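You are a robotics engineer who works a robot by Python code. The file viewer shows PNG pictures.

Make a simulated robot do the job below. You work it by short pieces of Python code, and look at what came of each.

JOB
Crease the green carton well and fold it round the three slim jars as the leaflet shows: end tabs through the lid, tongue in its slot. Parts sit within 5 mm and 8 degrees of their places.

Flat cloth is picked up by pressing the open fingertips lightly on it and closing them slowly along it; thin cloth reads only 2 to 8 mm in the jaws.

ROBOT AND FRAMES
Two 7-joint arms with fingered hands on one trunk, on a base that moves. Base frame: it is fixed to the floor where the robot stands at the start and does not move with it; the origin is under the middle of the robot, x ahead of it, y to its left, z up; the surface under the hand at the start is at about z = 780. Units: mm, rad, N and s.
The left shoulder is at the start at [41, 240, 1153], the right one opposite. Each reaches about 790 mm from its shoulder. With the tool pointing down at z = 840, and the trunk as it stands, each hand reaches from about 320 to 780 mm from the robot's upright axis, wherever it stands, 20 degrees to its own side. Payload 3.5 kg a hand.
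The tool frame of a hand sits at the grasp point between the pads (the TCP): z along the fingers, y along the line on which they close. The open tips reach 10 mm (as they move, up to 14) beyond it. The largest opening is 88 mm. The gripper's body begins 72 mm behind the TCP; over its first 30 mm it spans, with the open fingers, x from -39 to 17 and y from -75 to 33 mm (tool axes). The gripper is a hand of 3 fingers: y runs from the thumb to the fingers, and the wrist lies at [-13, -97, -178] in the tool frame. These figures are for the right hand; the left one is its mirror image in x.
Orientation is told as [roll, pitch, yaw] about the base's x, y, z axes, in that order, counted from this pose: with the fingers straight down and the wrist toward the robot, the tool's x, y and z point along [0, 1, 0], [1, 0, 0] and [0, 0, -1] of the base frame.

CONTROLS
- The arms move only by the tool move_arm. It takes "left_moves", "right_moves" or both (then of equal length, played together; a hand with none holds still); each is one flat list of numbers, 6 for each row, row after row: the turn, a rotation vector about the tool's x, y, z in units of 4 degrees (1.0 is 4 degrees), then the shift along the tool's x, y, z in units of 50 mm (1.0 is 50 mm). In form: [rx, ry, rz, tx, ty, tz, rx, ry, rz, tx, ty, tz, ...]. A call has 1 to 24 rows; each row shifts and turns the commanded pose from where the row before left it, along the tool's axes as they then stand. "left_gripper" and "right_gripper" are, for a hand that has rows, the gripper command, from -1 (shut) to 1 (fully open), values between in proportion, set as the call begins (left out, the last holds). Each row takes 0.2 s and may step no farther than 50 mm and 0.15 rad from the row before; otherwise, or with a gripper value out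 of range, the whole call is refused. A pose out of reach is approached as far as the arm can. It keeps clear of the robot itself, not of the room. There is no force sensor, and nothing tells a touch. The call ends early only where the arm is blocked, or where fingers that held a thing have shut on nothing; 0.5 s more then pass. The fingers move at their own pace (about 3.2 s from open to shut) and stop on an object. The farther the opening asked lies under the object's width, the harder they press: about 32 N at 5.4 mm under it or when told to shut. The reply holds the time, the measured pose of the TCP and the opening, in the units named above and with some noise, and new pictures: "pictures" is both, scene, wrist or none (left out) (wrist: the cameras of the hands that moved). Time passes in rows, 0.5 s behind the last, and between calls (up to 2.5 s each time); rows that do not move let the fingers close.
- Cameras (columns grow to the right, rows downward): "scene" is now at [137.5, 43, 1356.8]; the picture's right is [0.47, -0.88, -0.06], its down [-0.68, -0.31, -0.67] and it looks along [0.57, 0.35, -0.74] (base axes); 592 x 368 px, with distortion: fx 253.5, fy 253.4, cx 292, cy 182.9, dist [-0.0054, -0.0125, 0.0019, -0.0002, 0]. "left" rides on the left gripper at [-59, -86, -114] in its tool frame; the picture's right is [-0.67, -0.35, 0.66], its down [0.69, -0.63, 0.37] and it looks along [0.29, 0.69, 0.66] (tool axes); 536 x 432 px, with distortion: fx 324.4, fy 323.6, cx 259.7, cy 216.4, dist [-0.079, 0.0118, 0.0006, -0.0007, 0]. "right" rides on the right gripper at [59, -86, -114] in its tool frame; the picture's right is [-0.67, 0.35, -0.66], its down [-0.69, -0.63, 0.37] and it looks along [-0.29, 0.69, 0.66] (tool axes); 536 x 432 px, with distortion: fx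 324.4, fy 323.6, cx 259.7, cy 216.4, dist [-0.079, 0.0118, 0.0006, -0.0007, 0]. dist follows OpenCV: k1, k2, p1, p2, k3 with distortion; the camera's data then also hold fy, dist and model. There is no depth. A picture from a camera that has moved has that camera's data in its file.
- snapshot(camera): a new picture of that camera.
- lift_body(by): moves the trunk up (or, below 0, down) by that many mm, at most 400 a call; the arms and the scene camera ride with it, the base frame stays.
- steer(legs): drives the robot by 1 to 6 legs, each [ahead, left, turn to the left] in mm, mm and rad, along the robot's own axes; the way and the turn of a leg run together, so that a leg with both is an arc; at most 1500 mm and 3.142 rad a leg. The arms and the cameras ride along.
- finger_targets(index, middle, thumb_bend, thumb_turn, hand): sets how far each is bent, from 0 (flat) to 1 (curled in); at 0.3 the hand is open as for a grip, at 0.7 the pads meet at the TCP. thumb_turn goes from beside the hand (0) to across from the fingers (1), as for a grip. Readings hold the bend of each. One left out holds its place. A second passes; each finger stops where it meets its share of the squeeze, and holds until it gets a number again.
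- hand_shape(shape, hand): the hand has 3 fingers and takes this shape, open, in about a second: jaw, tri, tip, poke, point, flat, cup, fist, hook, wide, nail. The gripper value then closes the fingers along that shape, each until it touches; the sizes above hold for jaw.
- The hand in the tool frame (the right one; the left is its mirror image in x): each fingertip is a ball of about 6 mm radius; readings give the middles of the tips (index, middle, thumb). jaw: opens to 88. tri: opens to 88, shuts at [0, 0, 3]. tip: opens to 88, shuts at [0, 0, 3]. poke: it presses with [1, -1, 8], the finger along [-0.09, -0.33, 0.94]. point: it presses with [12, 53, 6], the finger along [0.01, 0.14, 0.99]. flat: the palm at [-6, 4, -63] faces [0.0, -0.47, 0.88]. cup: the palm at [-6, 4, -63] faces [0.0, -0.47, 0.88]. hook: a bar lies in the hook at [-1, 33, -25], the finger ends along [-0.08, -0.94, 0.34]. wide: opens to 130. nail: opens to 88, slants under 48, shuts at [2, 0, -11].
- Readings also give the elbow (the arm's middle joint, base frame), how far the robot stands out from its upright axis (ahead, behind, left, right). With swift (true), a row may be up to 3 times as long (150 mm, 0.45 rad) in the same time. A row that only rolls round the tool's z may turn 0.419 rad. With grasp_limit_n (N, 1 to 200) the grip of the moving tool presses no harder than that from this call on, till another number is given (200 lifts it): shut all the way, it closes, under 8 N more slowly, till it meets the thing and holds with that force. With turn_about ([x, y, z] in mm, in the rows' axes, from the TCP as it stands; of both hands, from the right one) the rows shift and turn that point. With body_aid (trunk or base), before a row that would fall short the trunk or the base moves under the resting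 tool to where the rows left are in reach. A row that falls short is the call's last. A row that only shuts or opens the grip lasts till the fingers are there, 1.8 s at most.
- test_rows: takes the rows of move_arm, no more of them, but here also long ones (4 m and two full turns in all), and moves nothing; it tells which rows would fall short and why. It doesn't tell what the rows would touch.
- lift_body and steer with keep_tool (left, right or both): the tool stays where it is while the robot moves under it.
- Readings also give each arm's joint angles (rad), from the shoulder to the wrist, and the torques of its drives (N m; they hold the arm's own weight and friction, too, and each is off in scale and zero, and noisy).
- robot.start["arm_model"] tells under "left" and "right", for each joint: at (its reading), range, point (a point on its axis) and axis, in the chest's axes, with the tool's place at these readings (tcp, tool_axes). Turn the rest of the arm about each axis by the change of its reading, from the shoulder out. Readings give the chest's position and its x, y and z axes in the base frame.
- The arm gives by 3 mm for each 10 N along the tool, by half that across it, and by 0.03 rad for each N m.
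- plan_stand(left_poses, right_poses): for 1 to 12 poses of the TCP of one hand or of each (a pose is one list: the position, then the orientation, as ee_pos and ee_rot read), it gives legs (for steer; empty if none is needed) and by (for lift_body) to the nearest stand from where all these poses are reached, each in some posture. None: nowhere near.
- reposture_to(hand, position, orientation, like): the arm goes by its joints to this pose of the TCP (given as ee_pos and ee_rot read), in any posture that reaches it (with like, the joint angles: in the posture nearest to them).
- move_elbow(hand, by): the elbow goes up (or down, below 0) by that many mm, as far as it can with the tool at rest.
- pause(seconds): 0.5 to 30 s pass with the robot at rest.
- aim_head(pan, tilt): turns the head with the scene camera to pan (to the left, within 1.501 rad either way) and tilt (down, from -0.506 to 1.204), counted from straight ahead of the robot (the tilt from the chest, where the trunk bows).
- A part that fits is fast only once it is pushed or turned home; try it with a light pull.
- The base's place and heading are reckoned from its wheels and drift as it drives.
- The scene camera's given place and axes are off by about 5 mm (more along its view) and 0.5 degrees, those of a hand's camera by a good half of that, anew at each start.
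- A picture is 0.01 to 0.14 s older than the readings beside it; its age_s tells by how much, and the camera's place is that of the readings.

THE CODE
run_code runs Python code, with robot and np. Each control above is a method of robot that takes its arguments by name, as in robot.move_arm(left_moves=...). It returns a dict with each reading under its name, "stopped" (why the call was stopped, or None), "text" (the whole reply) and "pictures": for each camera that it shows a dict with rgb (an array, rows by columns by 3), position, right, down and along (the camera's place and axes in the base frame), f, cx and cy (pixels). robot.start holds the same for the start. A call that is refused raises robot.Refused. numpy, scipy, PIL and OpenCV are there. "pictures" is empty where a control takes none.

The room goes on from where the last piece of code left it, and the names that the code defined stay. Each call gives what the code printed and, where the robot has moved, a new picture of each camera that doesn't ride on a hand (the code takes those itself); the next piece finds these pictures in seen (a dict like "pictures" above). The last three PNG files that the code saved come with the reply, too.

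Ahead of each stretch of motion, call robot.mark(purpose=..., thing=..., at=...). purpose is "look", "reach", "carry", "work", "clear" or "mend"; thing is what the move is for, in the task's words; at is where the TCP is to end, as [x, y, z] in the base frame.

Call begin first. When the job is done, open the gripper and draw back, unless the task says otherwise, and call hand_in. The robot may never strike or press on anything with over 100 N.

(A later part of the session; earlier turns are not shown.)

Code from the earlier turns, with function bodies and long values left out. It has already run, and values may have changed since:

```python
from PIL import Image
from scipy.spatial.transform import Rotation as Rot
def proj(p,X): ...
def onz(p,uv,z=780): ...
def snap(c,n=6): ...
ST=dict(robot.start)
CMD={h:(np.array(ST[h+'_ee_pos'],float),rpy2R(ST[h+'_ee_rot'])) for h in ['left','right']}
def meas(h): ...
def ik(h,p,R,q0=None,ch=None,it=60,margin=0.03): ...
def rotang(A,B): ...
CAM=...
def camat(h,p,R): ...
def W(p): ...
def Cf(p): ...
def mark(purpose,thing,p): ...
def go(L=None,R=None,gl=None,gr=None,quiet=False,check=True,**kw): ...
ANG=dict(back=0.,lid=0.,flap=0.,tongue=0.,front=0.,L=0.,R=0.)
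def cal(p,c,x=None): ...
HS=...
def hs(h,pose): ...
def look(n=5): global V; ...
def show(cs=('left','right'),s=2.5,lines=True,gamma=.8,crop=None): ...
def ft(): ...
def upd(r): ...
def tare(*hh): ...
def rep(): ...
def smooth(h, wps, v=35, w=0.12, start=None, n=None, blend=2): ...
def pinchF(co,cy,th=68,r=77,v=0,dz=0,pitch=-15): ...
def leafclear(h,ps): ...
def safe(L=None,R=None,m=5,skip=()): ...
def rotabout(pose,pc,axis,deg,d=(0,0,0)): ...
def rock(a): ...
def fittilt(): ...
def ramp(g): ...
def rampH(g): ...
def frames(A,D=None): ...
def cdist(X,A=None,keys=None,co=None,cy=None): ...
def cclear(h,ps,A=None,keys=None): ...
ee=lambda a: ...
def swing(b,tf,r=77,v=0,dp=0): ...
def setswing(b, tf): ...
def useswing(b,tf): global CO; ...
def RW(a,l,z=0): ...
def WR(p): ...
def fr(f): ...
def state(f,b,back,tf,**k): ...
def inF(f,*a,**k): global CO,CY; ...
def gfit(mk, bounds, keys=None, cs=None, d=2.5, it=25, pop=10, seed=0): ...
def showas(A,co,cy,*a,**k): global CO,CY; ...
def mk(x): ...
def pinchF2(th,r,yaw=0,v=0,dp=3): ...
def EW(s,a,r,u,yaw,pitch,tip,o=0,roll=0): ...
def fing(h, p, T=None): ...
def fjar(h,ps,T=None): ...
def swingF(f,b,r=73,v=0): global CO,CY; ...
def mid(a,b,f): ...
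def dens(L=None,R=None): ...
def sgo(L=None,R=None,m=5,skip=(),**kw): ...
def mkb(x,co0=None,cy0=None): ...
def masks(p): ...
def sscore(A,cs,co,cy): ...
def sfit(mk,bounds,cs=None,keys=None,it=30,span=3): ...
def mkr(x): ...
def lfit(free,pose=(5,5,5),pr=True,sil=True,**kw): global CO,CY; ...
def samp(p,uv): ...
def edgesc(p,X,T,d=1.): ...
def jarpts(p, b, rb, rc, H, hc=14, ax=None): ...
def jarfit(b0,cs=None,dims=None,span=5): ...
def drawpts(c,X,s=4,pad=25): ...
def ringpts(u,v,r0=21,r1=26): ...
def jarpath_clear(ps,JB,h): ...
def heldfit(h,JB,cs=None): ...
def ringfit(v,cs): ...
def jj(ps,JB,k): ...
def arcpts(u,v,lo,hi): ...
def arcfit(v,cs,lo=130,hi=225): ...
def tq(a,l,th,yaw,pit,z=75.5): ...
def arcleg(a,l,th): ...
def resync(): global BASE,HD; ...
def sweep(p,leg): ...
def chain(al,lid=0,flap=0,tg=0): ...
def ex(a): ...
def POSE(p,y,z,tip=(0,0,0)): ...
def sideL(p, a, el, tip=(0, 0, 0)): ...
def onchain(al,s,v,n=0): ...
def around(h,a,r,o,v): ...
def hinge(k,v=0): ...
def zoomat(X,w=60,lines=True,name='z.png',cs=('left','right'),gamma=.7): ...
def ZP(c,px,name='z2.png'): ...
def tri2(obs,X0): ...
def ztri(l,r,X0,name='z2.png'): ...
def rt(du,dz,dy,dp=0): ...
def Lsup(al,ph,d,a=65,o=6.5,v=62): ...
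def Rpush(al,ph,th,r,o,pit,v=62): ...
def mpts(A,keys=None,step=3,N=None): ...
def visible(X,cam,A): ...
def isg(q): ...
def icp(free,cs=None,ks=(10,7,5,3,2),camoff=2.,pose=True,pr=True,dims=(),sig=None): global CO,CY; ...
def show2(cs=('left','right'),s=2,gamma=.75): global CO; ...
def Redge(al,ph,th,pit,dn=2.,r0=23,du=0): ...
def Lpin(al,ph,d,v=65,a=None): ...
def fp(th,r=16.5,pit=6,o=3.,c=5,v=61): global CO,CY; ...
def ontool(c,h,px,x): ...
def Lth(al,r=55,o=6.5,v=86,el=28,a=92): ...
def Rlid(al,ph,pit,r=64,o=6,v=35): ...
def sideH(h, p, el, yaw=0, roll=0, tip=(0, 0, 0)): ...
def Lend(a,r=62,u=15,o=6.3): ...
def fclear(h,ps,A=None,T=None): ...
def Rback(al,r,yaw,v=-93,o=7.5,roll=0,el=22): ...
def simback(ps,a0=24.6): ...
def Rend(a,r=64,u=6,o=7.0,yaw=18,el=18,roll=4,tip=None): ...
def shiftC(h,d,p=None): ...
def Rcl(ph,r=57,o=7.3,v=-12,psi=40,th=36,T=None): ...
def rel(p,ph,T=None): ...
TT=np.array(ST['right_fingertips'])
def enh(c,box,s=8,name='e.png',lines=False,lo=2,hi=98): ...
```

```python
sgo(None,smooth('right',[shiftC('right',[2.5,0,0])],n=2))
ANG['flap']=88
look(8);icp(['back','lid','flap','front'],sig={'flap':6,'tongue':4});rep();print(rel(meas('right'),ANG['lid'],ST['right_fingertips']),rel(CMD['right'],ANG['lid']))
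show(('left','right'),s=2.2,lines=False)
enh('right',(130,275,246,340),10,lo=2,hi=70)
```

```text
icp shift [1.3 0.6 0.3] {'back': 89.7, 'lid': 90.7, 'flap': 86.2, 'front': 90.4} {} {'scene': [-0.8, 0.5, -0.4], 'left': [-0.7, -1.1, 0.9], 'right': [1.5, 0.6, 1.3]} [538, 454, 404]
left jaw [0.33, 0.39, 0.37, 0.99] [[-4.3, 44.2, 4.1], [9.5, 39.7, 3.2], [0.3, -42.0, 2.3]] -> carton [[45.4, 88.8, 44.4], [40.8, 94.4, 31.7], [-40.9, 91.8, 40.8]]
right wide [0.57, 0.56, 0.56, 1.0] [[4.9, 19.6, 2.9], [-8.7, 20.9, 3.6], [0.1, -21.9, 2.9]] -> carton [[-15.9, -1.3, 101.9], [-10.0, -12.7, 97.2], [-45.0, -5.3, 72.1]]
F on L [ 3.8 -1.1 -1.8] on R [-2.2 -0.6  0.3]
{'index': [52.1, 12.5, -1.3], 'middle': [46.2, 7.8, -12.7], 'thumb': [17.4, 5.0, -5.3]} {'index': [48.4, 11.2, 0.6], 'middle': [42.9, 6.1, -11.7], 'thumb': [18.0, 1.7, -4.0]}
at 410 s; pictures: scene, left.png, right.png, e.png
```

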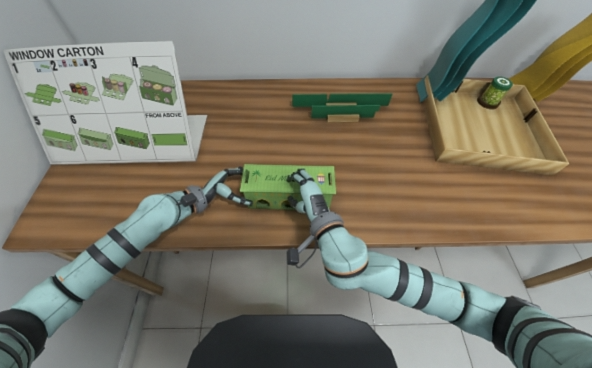

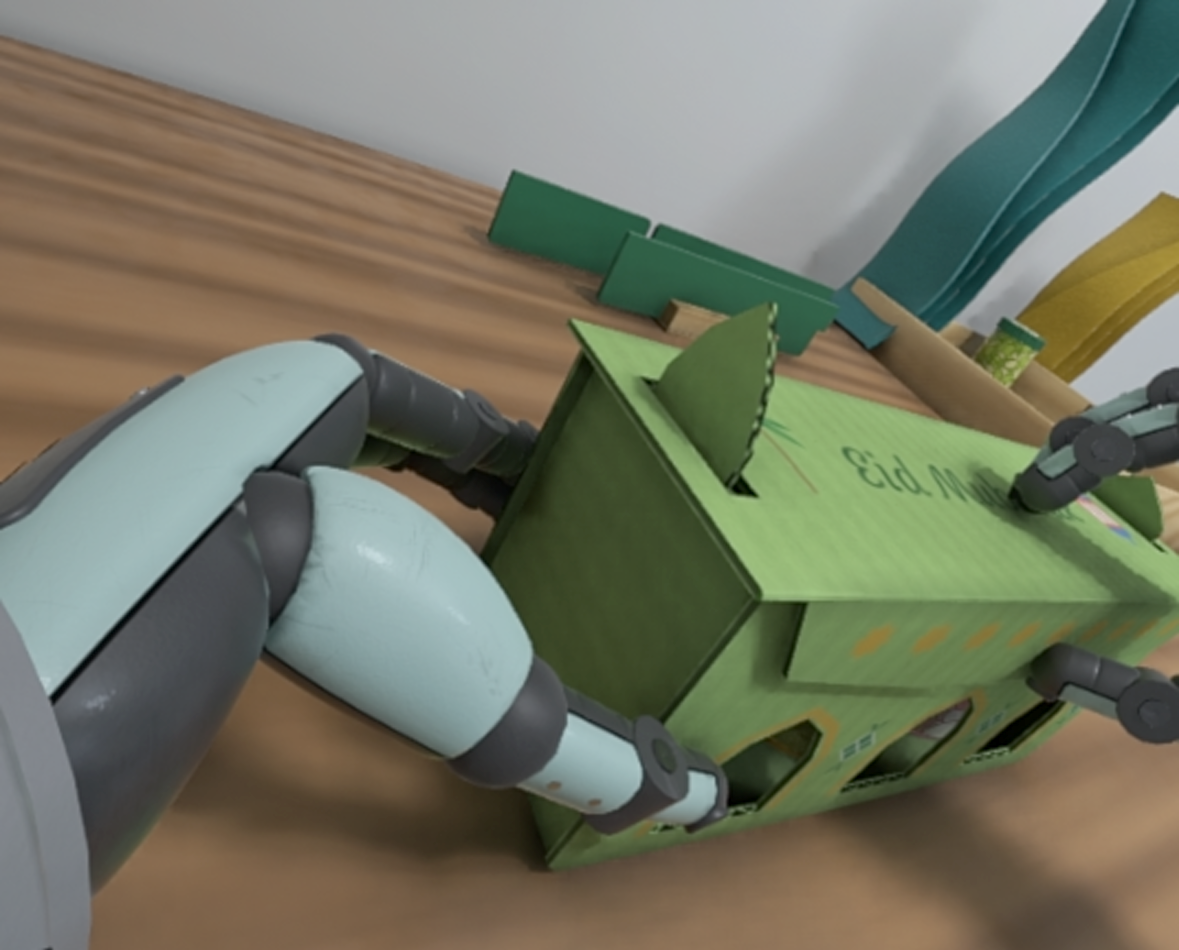

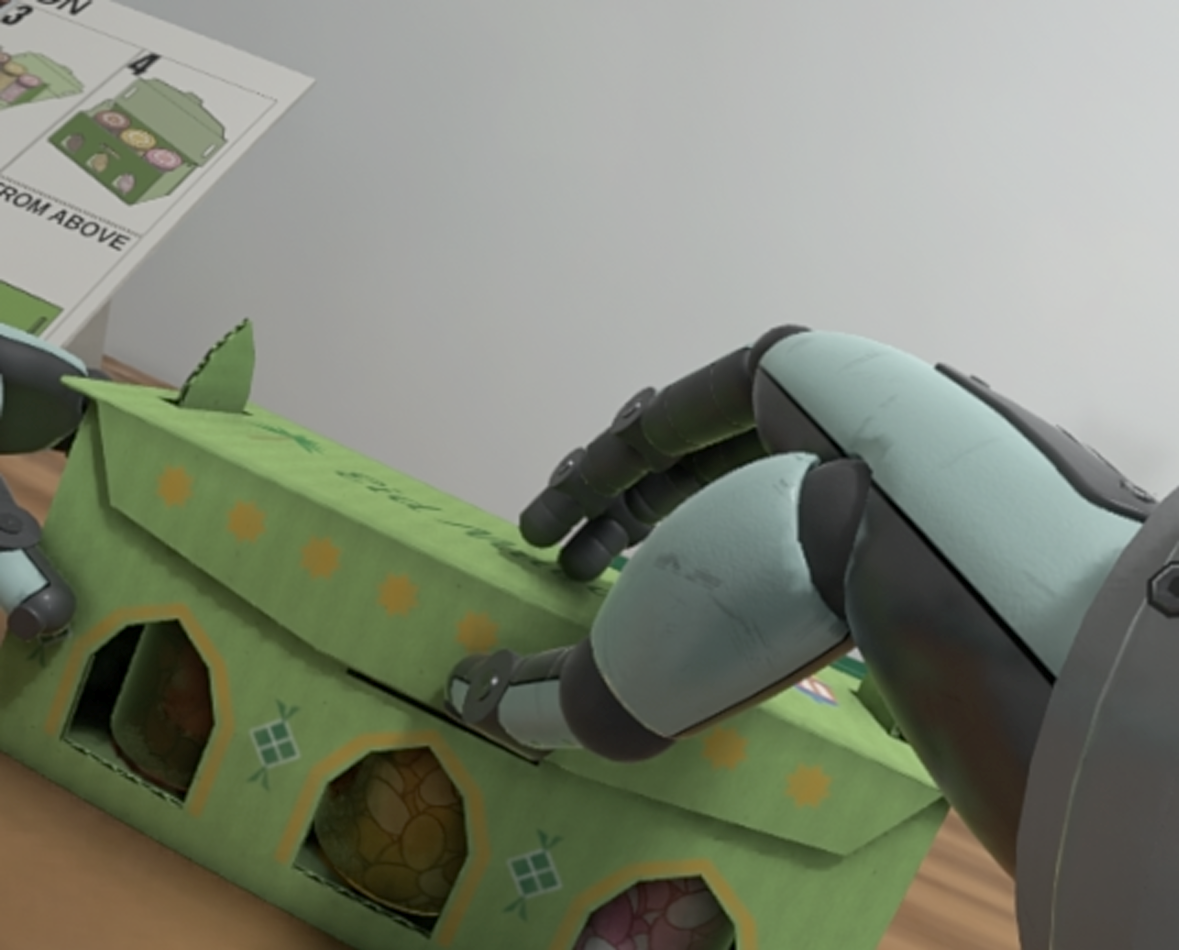

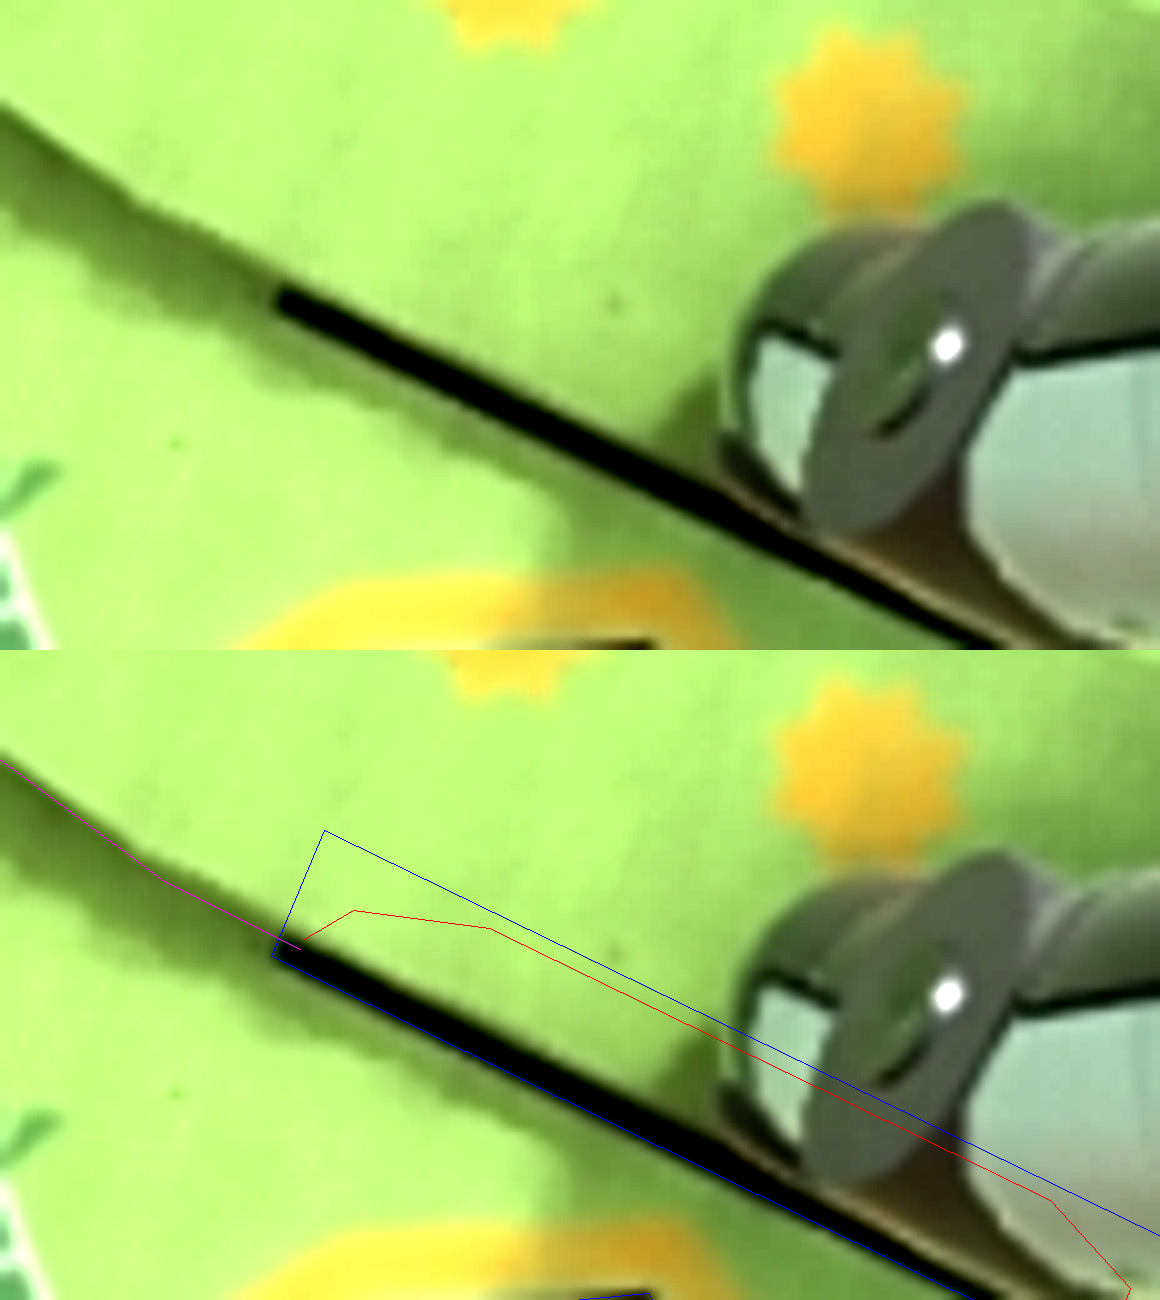

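```python
upd(robot.pause(seconds=4));V2=dict(V);pHome=CMD['right']
wps=[shiftC('right',[-7,0,5]),shiftC('right',[-32,-8,16])]
mark('clear','lid of the green carton',wps[-1][0])
sgo(None,smooth('right',wps,v=7))
ANG['flap']=89
look(8);lfit({'lid':(60,93),'flap':(65,95)},pose=(2,2,1));icp(['back','lid','flap','front'],sig={'flap':6,'tongue':4});rep()
show(('left','right'),s=2.2,lines=False)
zoomat(W([-38,0,62]),70,False,'z.png',gamma=.7)
```

```text
shift [ 2.9 -0.6] yaw 0.3 {'lid': 91.1, 'flap': 93.7} score 33477
icp shift [-2.4  0.2 -0.2] {'back': 89.9, 'lid': 90.4, 'flap': 87.0, 'front': 90.3} {} {'scene': [-0.8, 0.8, -0.4], 'left': [-0.8, -0.6, 0.9], 'right': [1.6, -0.2, 1.2]} [543, 491, 467]
left jaw [0.35, 0.39, 0.37, 0.98] [[-5.4, 44.4, 4.3], [9.5, 39.7, 3.2], [0.3, -42.0, 2.3]] -> carton [[45.3, 88.6, 45.1], [40.6, 94.7, 31.5], [-41.1, 92.2, 40.6]]
right wide [0.57, 0.57, 0.57, 1.0] [[4.9, 19.6, 2.9], [-8.9, 20.4, 2.6], [-0.3, -22.4, 2.8]] -> carton [[-43.9, -7.7, 115.9], [-38.9, -19.8, 111.5], [-73.3, -12.0, 85.8]]
F on L [ 1.4 -1.  -1.2] on R [ 3.6  0.5 -4.1]
at 416 s; pictures: scene, left.png, right.png, z.png
```

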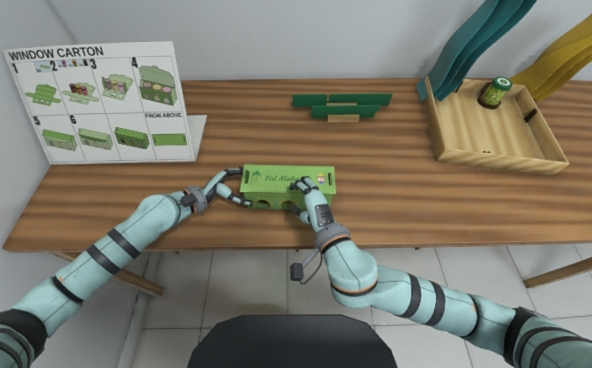

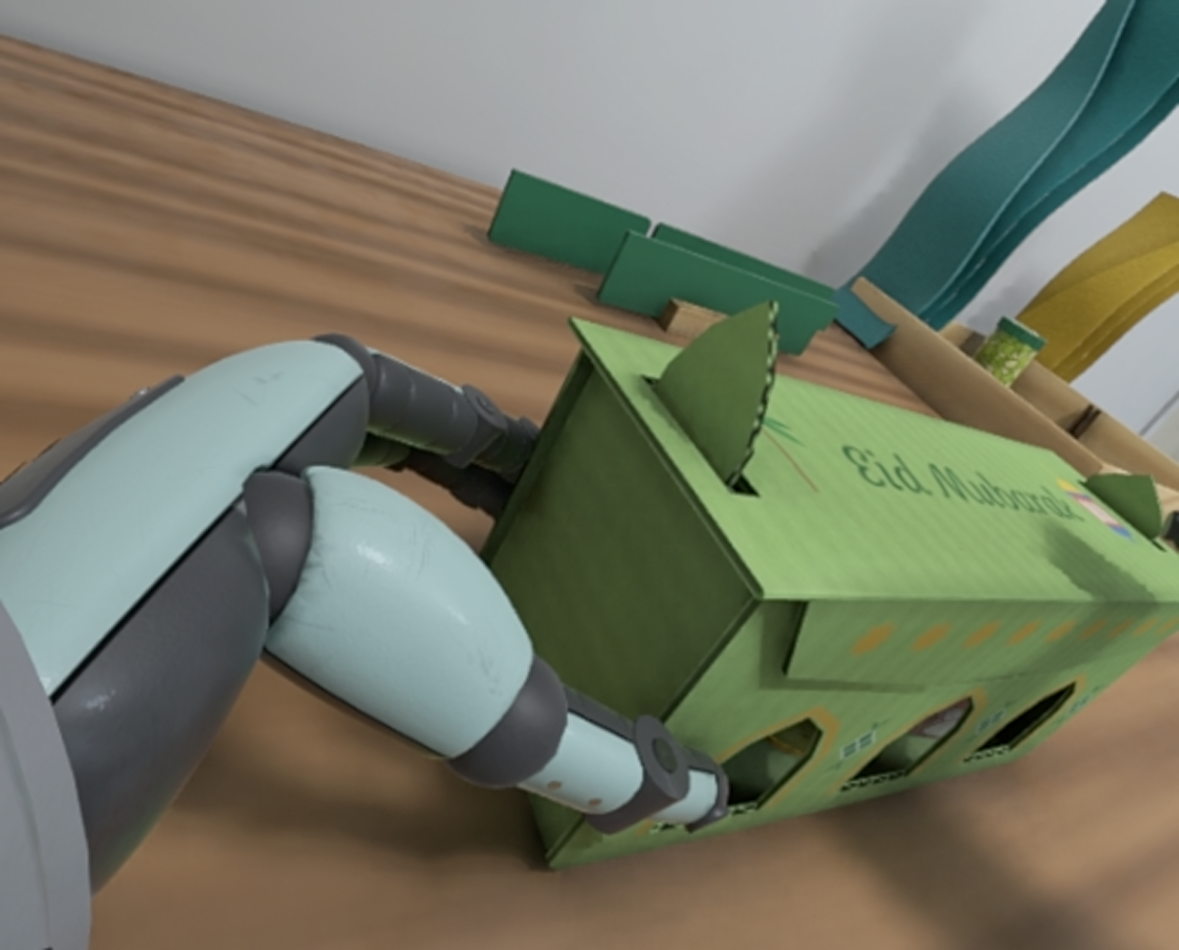

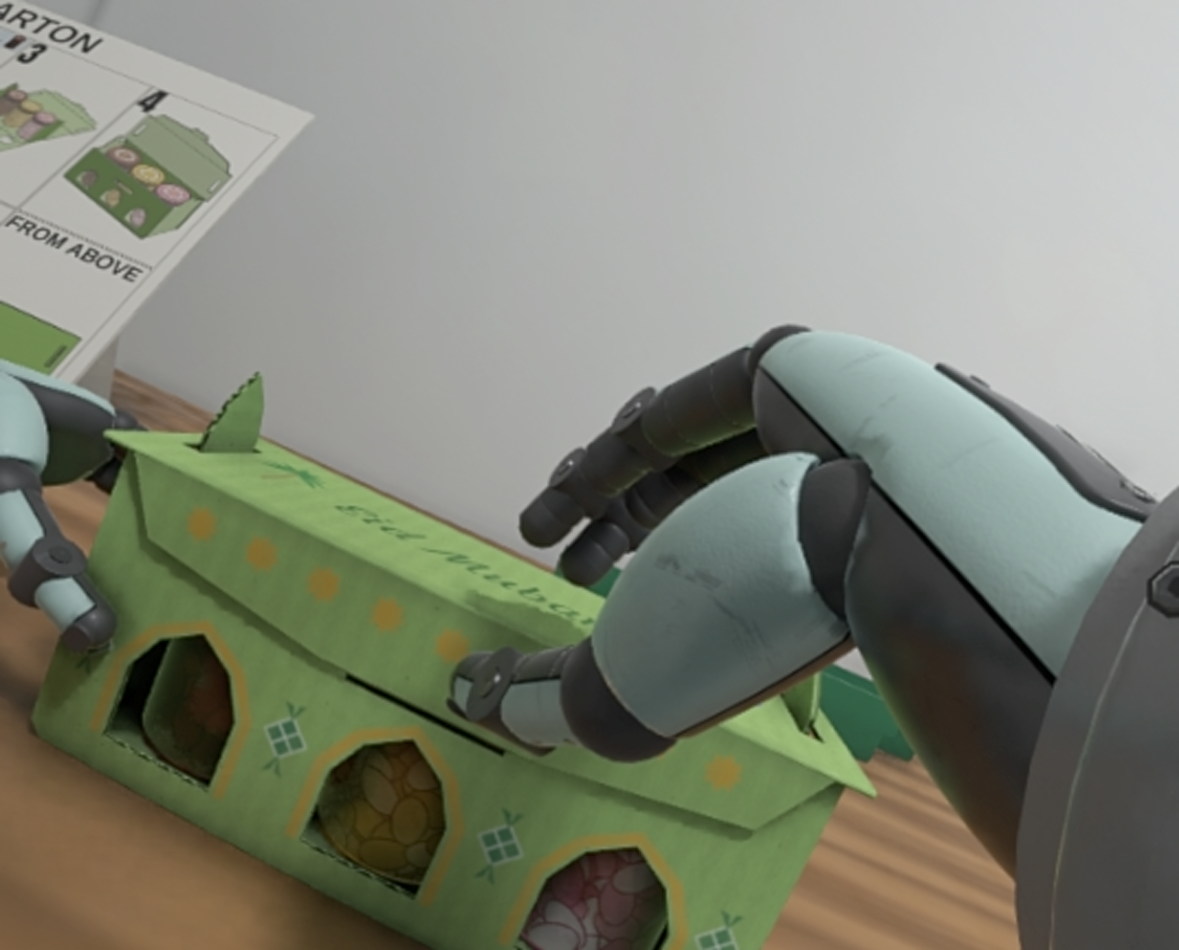

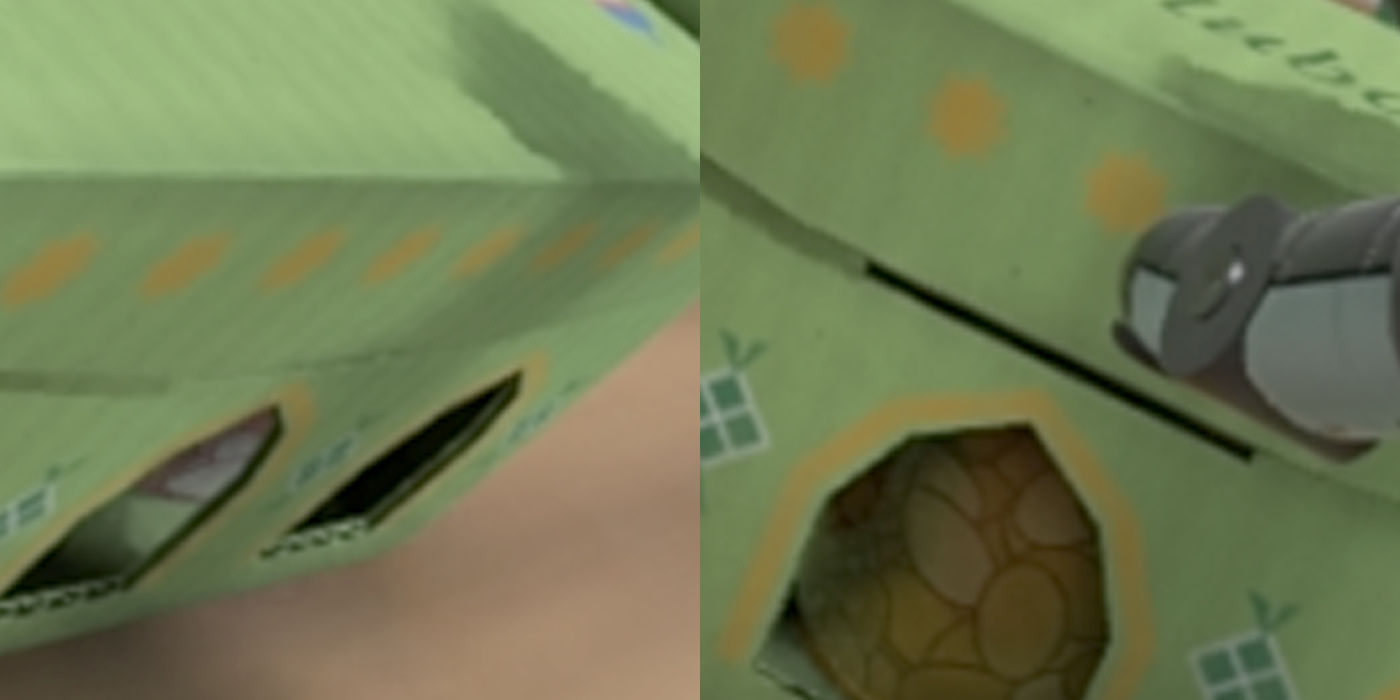

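```python
print(Cf(V['right']['position']),Cf(hs('right',CMD['right'])[0]),ST['right_joint angles'],Cf(ST['right_elbow']))
print([j['range'] for j in robot.start['arm_model']['right']['joints']] if 'joints' in robot.start['arm_model']['right'] else robot.start['arm_model']['right'])
p=snap('right',40);im=p['rgb'].astype(float)
crop=im[295:355,145:245];out=(np.clip(crop/110,0,1)**.5*255).astype(np.uint8)
Image.fromarray(out).resize((1200,720),Image.BICUBIC).save('e.png')
```

```text
[-205.372  -23.231  141.161] [-230.919 -111.736  147.261] [0.37, 0.552, -1.047, 2.203, -0.499, -1.138, 1.92] [-312.764 -386.734  111.8  ]
{'at': [2.06542, 0.76637, -1.35647, 2.12476, -2.38639, 1.89735, -1.92859], 'range': [[-1.15192, 2.96706], [-0.40143, 2.56563], [-2.56563, 2.56563], [0.03491, 2.51327], [-2.86234, 2.86234], [-2.86234, 2.86234], [-3.00197, 3.00197]], 'point': [[37.5, -174.8, 0.7], [55.0, -233.5, 28.7], [126.0, -261.1, 77.4], [299.7, -297.9, 194.6], [307.7, -202.3, 193.2], [274.6, -13.9, 158.2], [313.3, -13.8, 119.2]], 'axis': [[-0.0004, -0.9558, 0.2941], [0.4764, -0.2587, -0.8403], [0.7852, -0.3049, 0.5391], [-0.5497, 0.0579, 0.8334], [-0.1705, 0.9688, -0.1798], [-0.2241, 0.3051, -0.9256], [0.7041, 0.0021, -0.7101]], 'slides': [False, False, False, False, False, False, False], 'tcp': [394.6, -0.8, -4.9], 'tool_axes': [[-0.0008, 1.0, 0.0021], [0.9909, 0.0005, 0.1349], [0.1349, 0.0022, -0.9909]]}
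at 416 s; pictures: e.png
```

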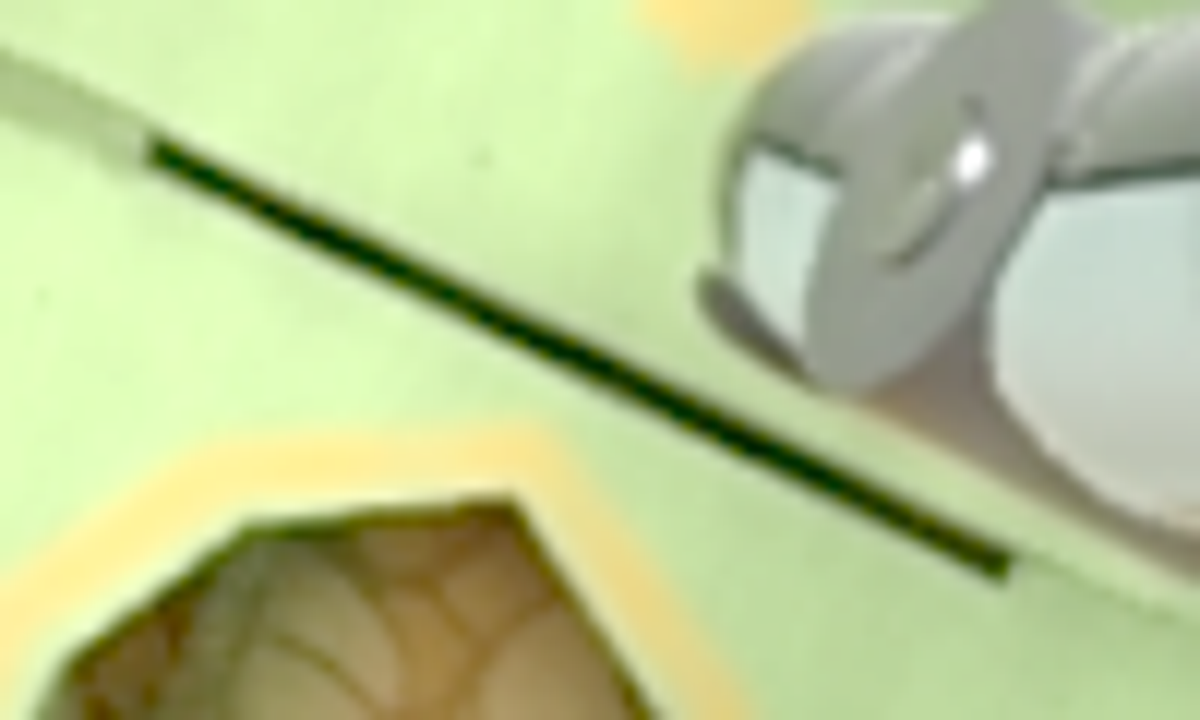

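```python
outL=sideH('left',[12,165,44],18,-20)
print(Cf(camat('left',*outL)['position']))
ps=[CMD['left']]*4+smooth('left',[shiftC('left',[0,28,5]),outL],v=14,w=.07)
mark('clear','green carton',outL[0])
sgo(ps,None,gl=1)
look(10);lfit({'lid':(80,96),'flap':(70,96),'back':(84,92),'front':(84,93)},pose=(3,3,1));icp(['back','lid','flap','front','L','R'],sig={'flap':6,'tongue':4});ft()
show(('left','right'),s=2.2,lines=False)
zoomat(W([-38,20,68]),70,False,'z.png',gamma=.7)
```

```text
[-37.967 279.163 135.34 ]
near {'lred': 31, 'ltable': 33}
shift [-1.8  0. ] yaw 1.5 {'lid': 90.6, 'flap': 90.9, 'back': 88.8, 'front': 94.0} score 34763
icp shift [ 0.2  0.2 -0.9] {'back': 89.5, 'lid': 91.0, 'flap': 88.3, 'front': 90.8, 'L': 84.2, 'R': 90.7} {} {'scene': [-0.5, 0.7, -0.2], 'left': [-1.4, -0.0, 0.6], 'right': [1.9, -0.7, 1.3]} [557, 359, 476]
left jaw [0.3, 0.3, 0.29, 0.97] [[-5.3, 49.8, 2.0], [9.0, 50.2, 3.1], [-0.3, -49.9, 1.0]] -> carton [[59.2, 145.0, 49.1], [60.7, 148.0, 35.2], [-33.5, 181.9, 44.9]]
right wide [0.57, 0.57, 0.57, 1.0] [[4.9, 19.6, 2.9], [-8.9, 20.4, 2.6], [-0.3, -22.4, 2.8]] -> carton [[-42.1, -7.1, 115.9], [-37.3, -19.3, 111.5], [-71.6, -11.2, 85.8]]
at 420 s; pictures: scene, left.png, right.png, z.png
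```

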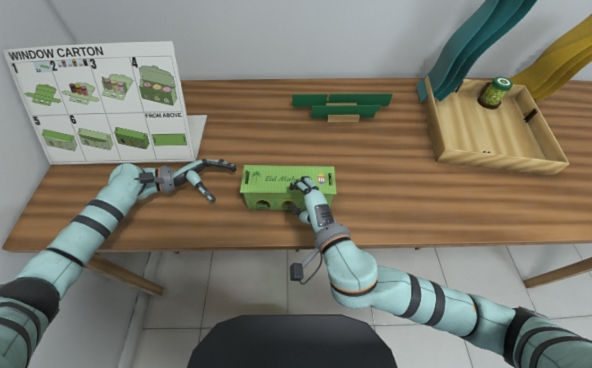

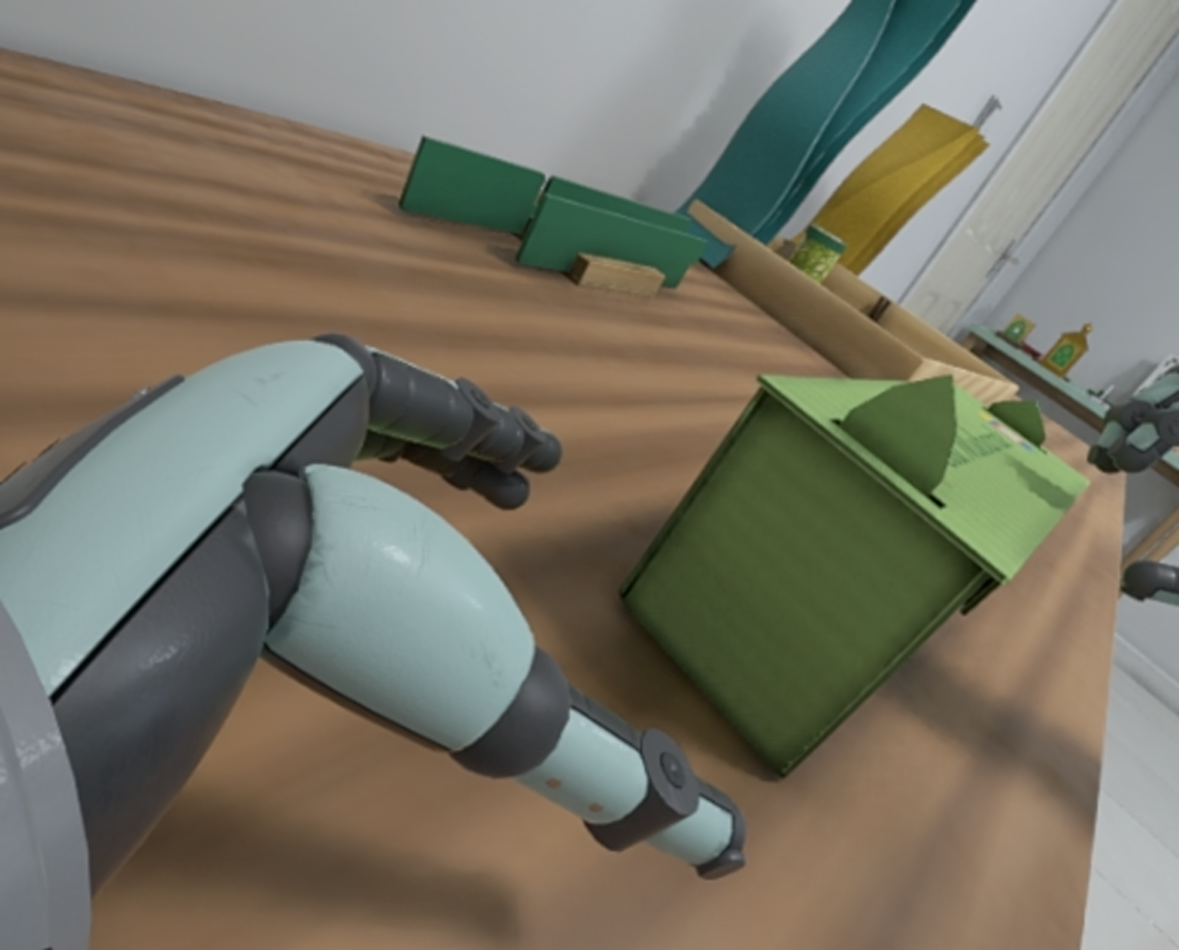

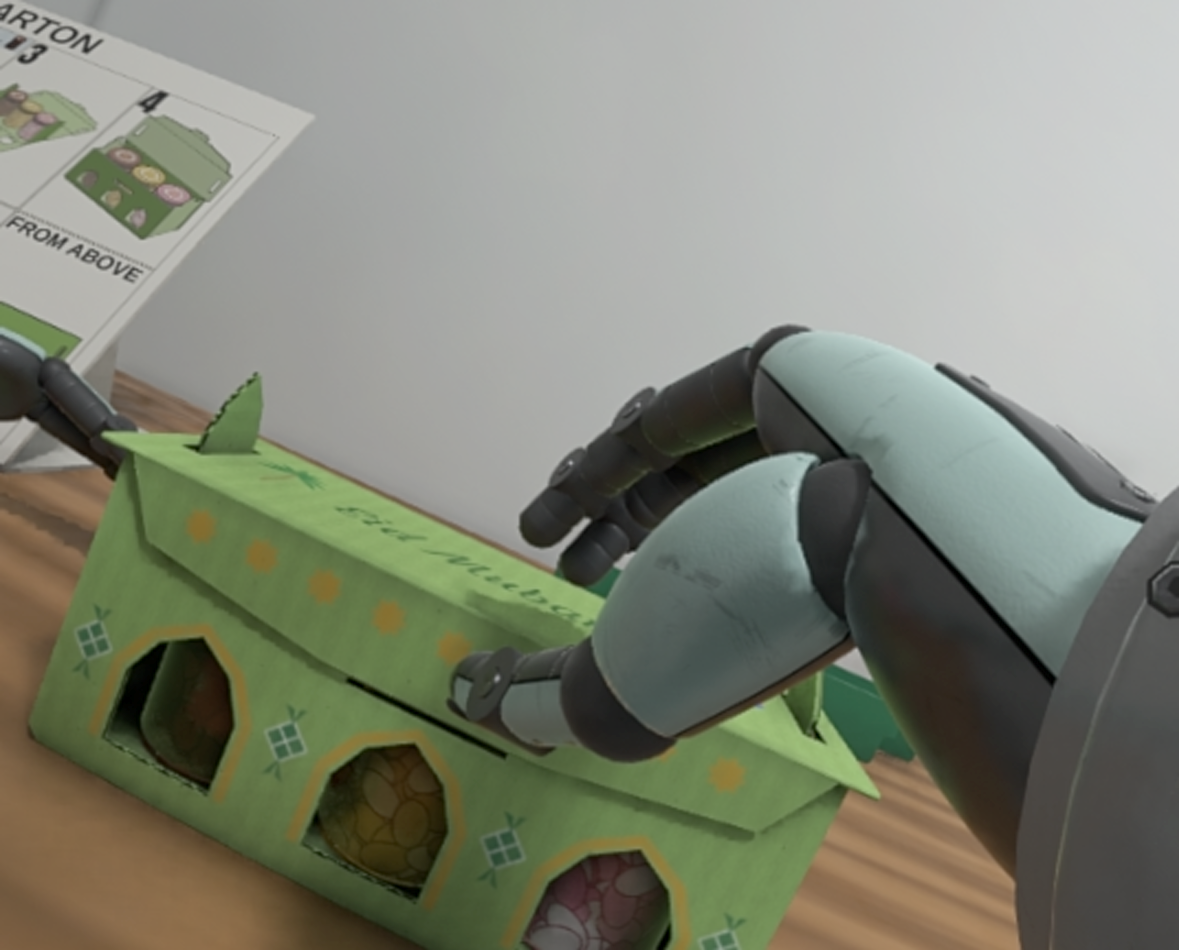

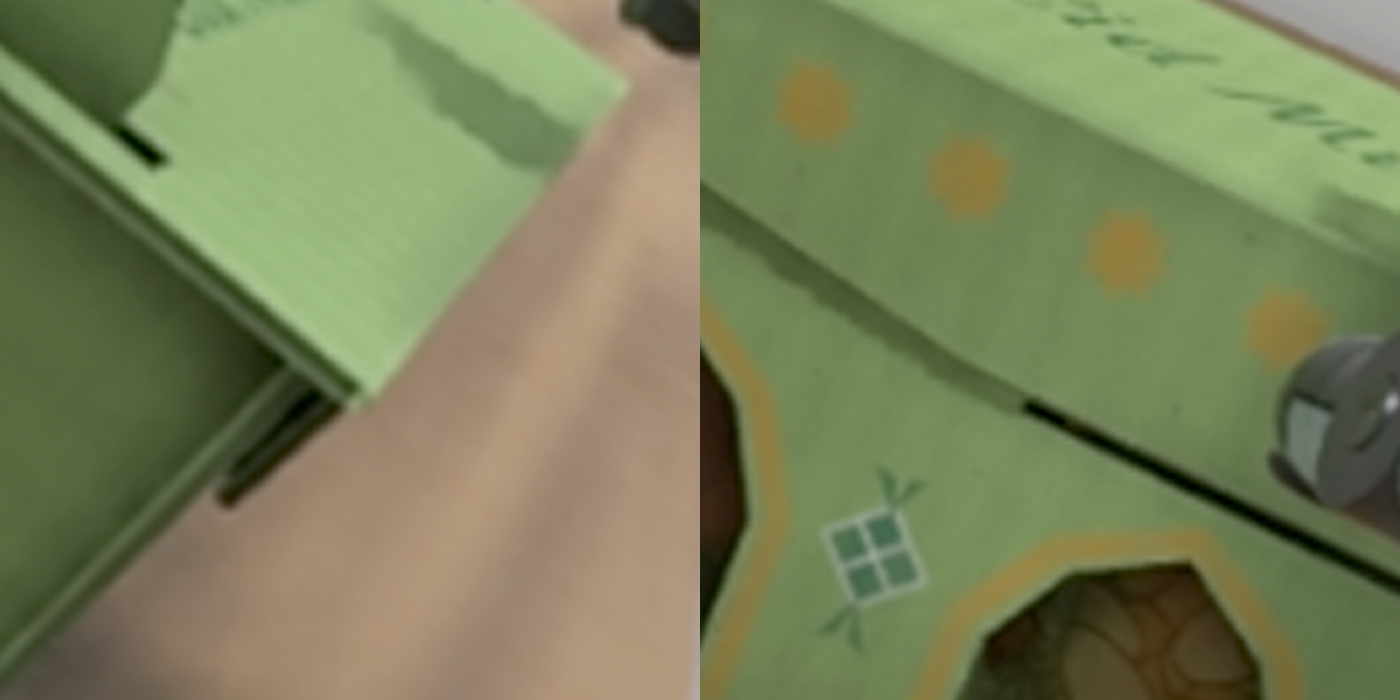

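```python
ANG.update(L=89.5,R=89.5,flap=90,front=90.2,back=89.8,lid=90.5)
p=snap('left',30);Image.fromarray((np.clip(p['rgb'][250:295,420:470]/200,0,1)**.6*255).astype(np.uint8)).resize((1000,900),Image.BICUBIC).save('e.png')
To=np.array([[5,49,2],[-9,50,3],[0,-50,1.]]);rng=np.random.default_rng(0);q0=np.array(ST['right_joint angles']);S=W([-37,0,59]);C=[]
def tabd(X): # distance to the table slab (edge at about u=-140)
    X=Cf(X);return np.hypot(np.maximum(-142-X[:,0],0),np.maximum(X[:,2],0))
for i in range(60000):
    cam=W([rng.uniform(-240,-150),rng.uniform(-170,30),rng.uniform(10,45)])
    R=CMD['right'][1]@Rot.from_rotvec(rng.normal(0,.5,3)).as_matrix();P=(cam-R@CAM['right'][0],R)
    s=np.r_[fing('right',P,To),np.c_[hs('right',P),HS[:,3]]]
    if (tabd(s[:,:3])-s[:,3]).min()<18: continue
    X=Cf(s[:,:3]);dc=(np.linalg.norm(np.maximum(np.abs(X-[0,0,55])-[41,108,55],0),axis=1)-s[:,3]).min()
    if dc<20: continue
    c=camat('right',*P)
    if (S-cam)@c['along']<50: continue
    uv=proj(c,np.array([W([-37,25,59]),W([-37,-25,59])]))
    if not all((20<a<195 and 20<b<410) or (20<a<400 and 365<b<420) or (20<a<510 and 15<b<120) for a,b in uv): continue
    q,e=ik('right',*P)
    if e>2e-3: continue
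    C.append((rotang(R,CMD['right'][1])+np.abs(q-q0).max()*.3+np.linalg.norm(cam-S)/300,P,q,dc,uv.mean(0)))
C.sort(key=lambda c:c[0]);print(len(C))
for c in C[:10]:
    P=c[1];print(round(c[0],2),'tcp',Cf(P[0]).round(),'cam',Cf(camat('right',*P)['position']).round(),'wrist',Cf(hs('right',P)[0]).round(),'rot',round(np.degrees(rotang(P[1],CMD['right'][1]))),c[2].round(2),round(c[3]),c[4].round())
```

```text
506
1.47 tcp [-62.  16.  97.] cam [-206.   13.   43.] wrist [-230.  -81.   37.] rot 35 [ 0.38  0.43 -1.19  1.78 -1.49 -1.17  2.46] 24 [236. 375.]
1.53 tcp [-85. -37.  86.] cam [-231.  -26.   36.] wrist [-264. -117.   33.] rot 33 [ 0.25  0.53 -1.17  1.88 -1.49 -1.24  2.45] 26 [151. 305.]
1.53 tcp [-85. -64.  82.] cam [-228.  -25.   37.] wrist [-280. -106.   42.] rot 36 [ 0.18  0.49 -1.15  1.92 -1.36 -1.37  2.26] 24 [101. 251.]
1.55 tcp [-72. -57.  86.] cam [-214.  -35.   30.] wrist [-260. -119.   44.] rot 39 [ 0.28  0.55 -1.18  1.92 -1.35 -1.31  2.17] 20 [114. 251.]
1.55 tcp [-84.  61.  82.] cam [-227.   27.   34.] wrist [-230.  -70.   31.] rot 34 [ 0.45  0.41 -1.27  1.73 -1.55 -1.04  2.55] 21 [341. 391.]
1.56 tcp [-72. -57.  90.] cam [-219.  -71.   45.] wrist [-247. -159.   75.] rot 40 [ 0.38  0.74 -1.23  2.07 -1.21 -1.1   1.99] 21 [131. 252.]
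1.57 tcp [-80. -80.  86.] cam [-227.  -81.   39.] wrist [-260. -170.   57.] rot 36 [ 0.27  0.73 -1.17  2.04 -1.36 -1.15  2.22] 23 [101. 236.]
1.58 tcp [-71.   8.  93.] cam [-215.    9.   36.] wrist [-235.  -84.   16.] rot 36 [ 0.32  0.4  -1.16  1.71 -1.64 -1.24  2.74] 25 [237. 364.]
1.58 tcp [-78.  10. 104.] cam [-219.   -8.   45.] wrist [-243. -101.   62.] rot 41 [ 0.44  0.54 -1.27  1.93 -1.36 -1.12  2.11] 37 [196. 380.]
1.58 tcp [-74. -70.  88.] cam [-220.  -85.   39.] wrist [-236. -180.   36.] rot 33 [ 0.28  0.71 -1.12  1.93 -1.6  -1.09  2.66] 21 [111. 287.]
at 420 s; pictures: e.png
```

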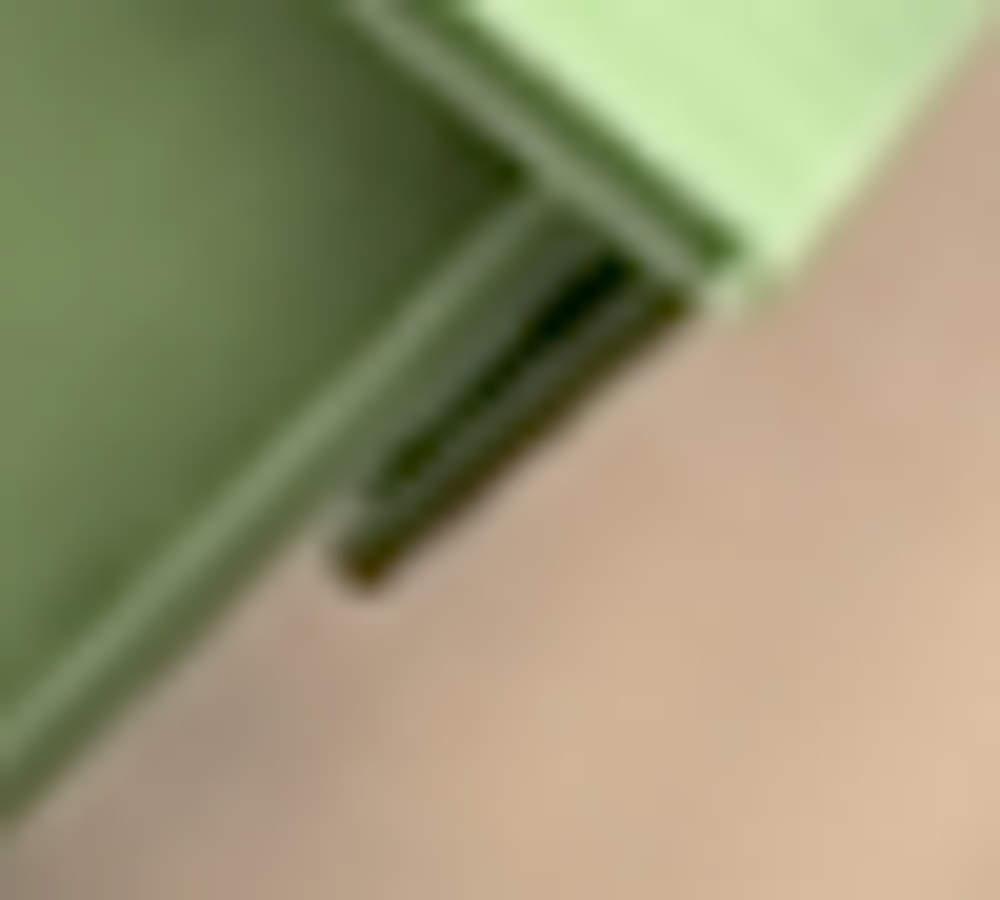

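```python
print([Cf(onz(V['scene'],np.array(px,float),779.5)).round() for px in [(250,247),(400,244.5)]])
P=C[6][1]
ps=smooth('right',[P],v=18,w=.09)
def dcar(h,P,T):
    s=np.r_[fing(h,P,T),np.c_[hs(h,P),HS[:,3]]];X=Cf(s[:,:3])
    return round(min((d-s[:,3]).min() for d in cdist(s[:,:3]).values())),round((tabd(s[:,:3])-s[:,3]).min())
cl=[dcar('right',p,To) for p in ps];print(cl,[dcar('right',p,TT)[0] for p in ps])
assert min(c[0] for c in cl)>8 and min(c[1] for c in cl)>15
mark('clear','green carton',P[0])
sgo(None,ps,gr=0.36)
look(10);icp(['back','lid','flap','front'],sig={'flap':6,'tongue':4})
show(('right',),s=2.2,lines=False)
p=cal(snap('right',50),'right');uv=proj(p,W([[-37,0,58]]))[0].astype(int);box=(uv[0]-45,uv[1]-32,uv[0]+45,uv[1]+32)
crop=p['rgb'][box[1]:box[3],box[0]:box[2]].astype(float)
Image.fromarray((np.clip(crop/150,0,1)**.55*255).astype(np.uint8)).resize((1260,896),Image.BICUBIC).save('e.png')
```

```text
[array([[-133.,   86.,    0.]]), array([[-120., -262.,    0.]])]
[(36, 59), (37, 54), (38, 50), (38, 45), (38, 41), (39, 37), (40, 34), (41, 32)] [15, 15, 15, 16, 18, 21, 24, 26]
Traceback (most recent call last):
  File "code166", line 10, in <module>
    sgo(None,ps,gr=0.36)
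    ~~~^^^^^^^^^^^^^^^^^
  File "code77", line 13, in sgo
    L,R=dens(L,R);o=safe(L,R,m,skip)
                    ~~~~^^^^^^^^^^^^
  File "code46", line 16, in safe
    if bad: raise RuntimeError('too close, nothing moved: %s %s'%(bad,c))
            ^^^^^^^^^^^^^^^^^^^^^^^^^^^^^^^^^^^^^^^^^^^^^^^^^^^^^^^^^^^^^
RuntimeError: too close, nothing moved: {'rtable': 4} (227.5, 0, [7, 7])
at 420 s; pictures: none, as the robot has not moved
```

```python
go(None,dens(None,ps)[1],gr=0.36,quiet=True)
look(10);icp(['back','lid','flap','front'],sig={'flap':6,'tongue':4})
show(('right',),s=2.2,lines=False)
p=cal(snap('right',50),'right');uv=proj(p,W([[-37,0,58]]))[0].astype(int);box=(uv[0]-45,uv[1]-32,uv[0]+45,uv[1]+32)
crop=p['rgb'][box[1]:box[3],box[0]:box[2]].astype(float)
Image.fromarray((np.clip(crop/150,0,1)**.55*255).astype(np.uint8)).resize((1260,896),Image.BICUBIC).save('e.png')
```

```text
icp shift [-0.5  1.2 -0.2] {'back': 89.5, 'lid': 91.4, 'flap': 91.4, 'front': 90.7} {} {'scene': [-0.4, -0.0, -0.2], 'left': [-0.9, -0.5, 0.5], 'right': [1.3, 0.5, 0.4]} [628, 389, 339]
at 422 s; pictures: scene, right.png, e.png
```

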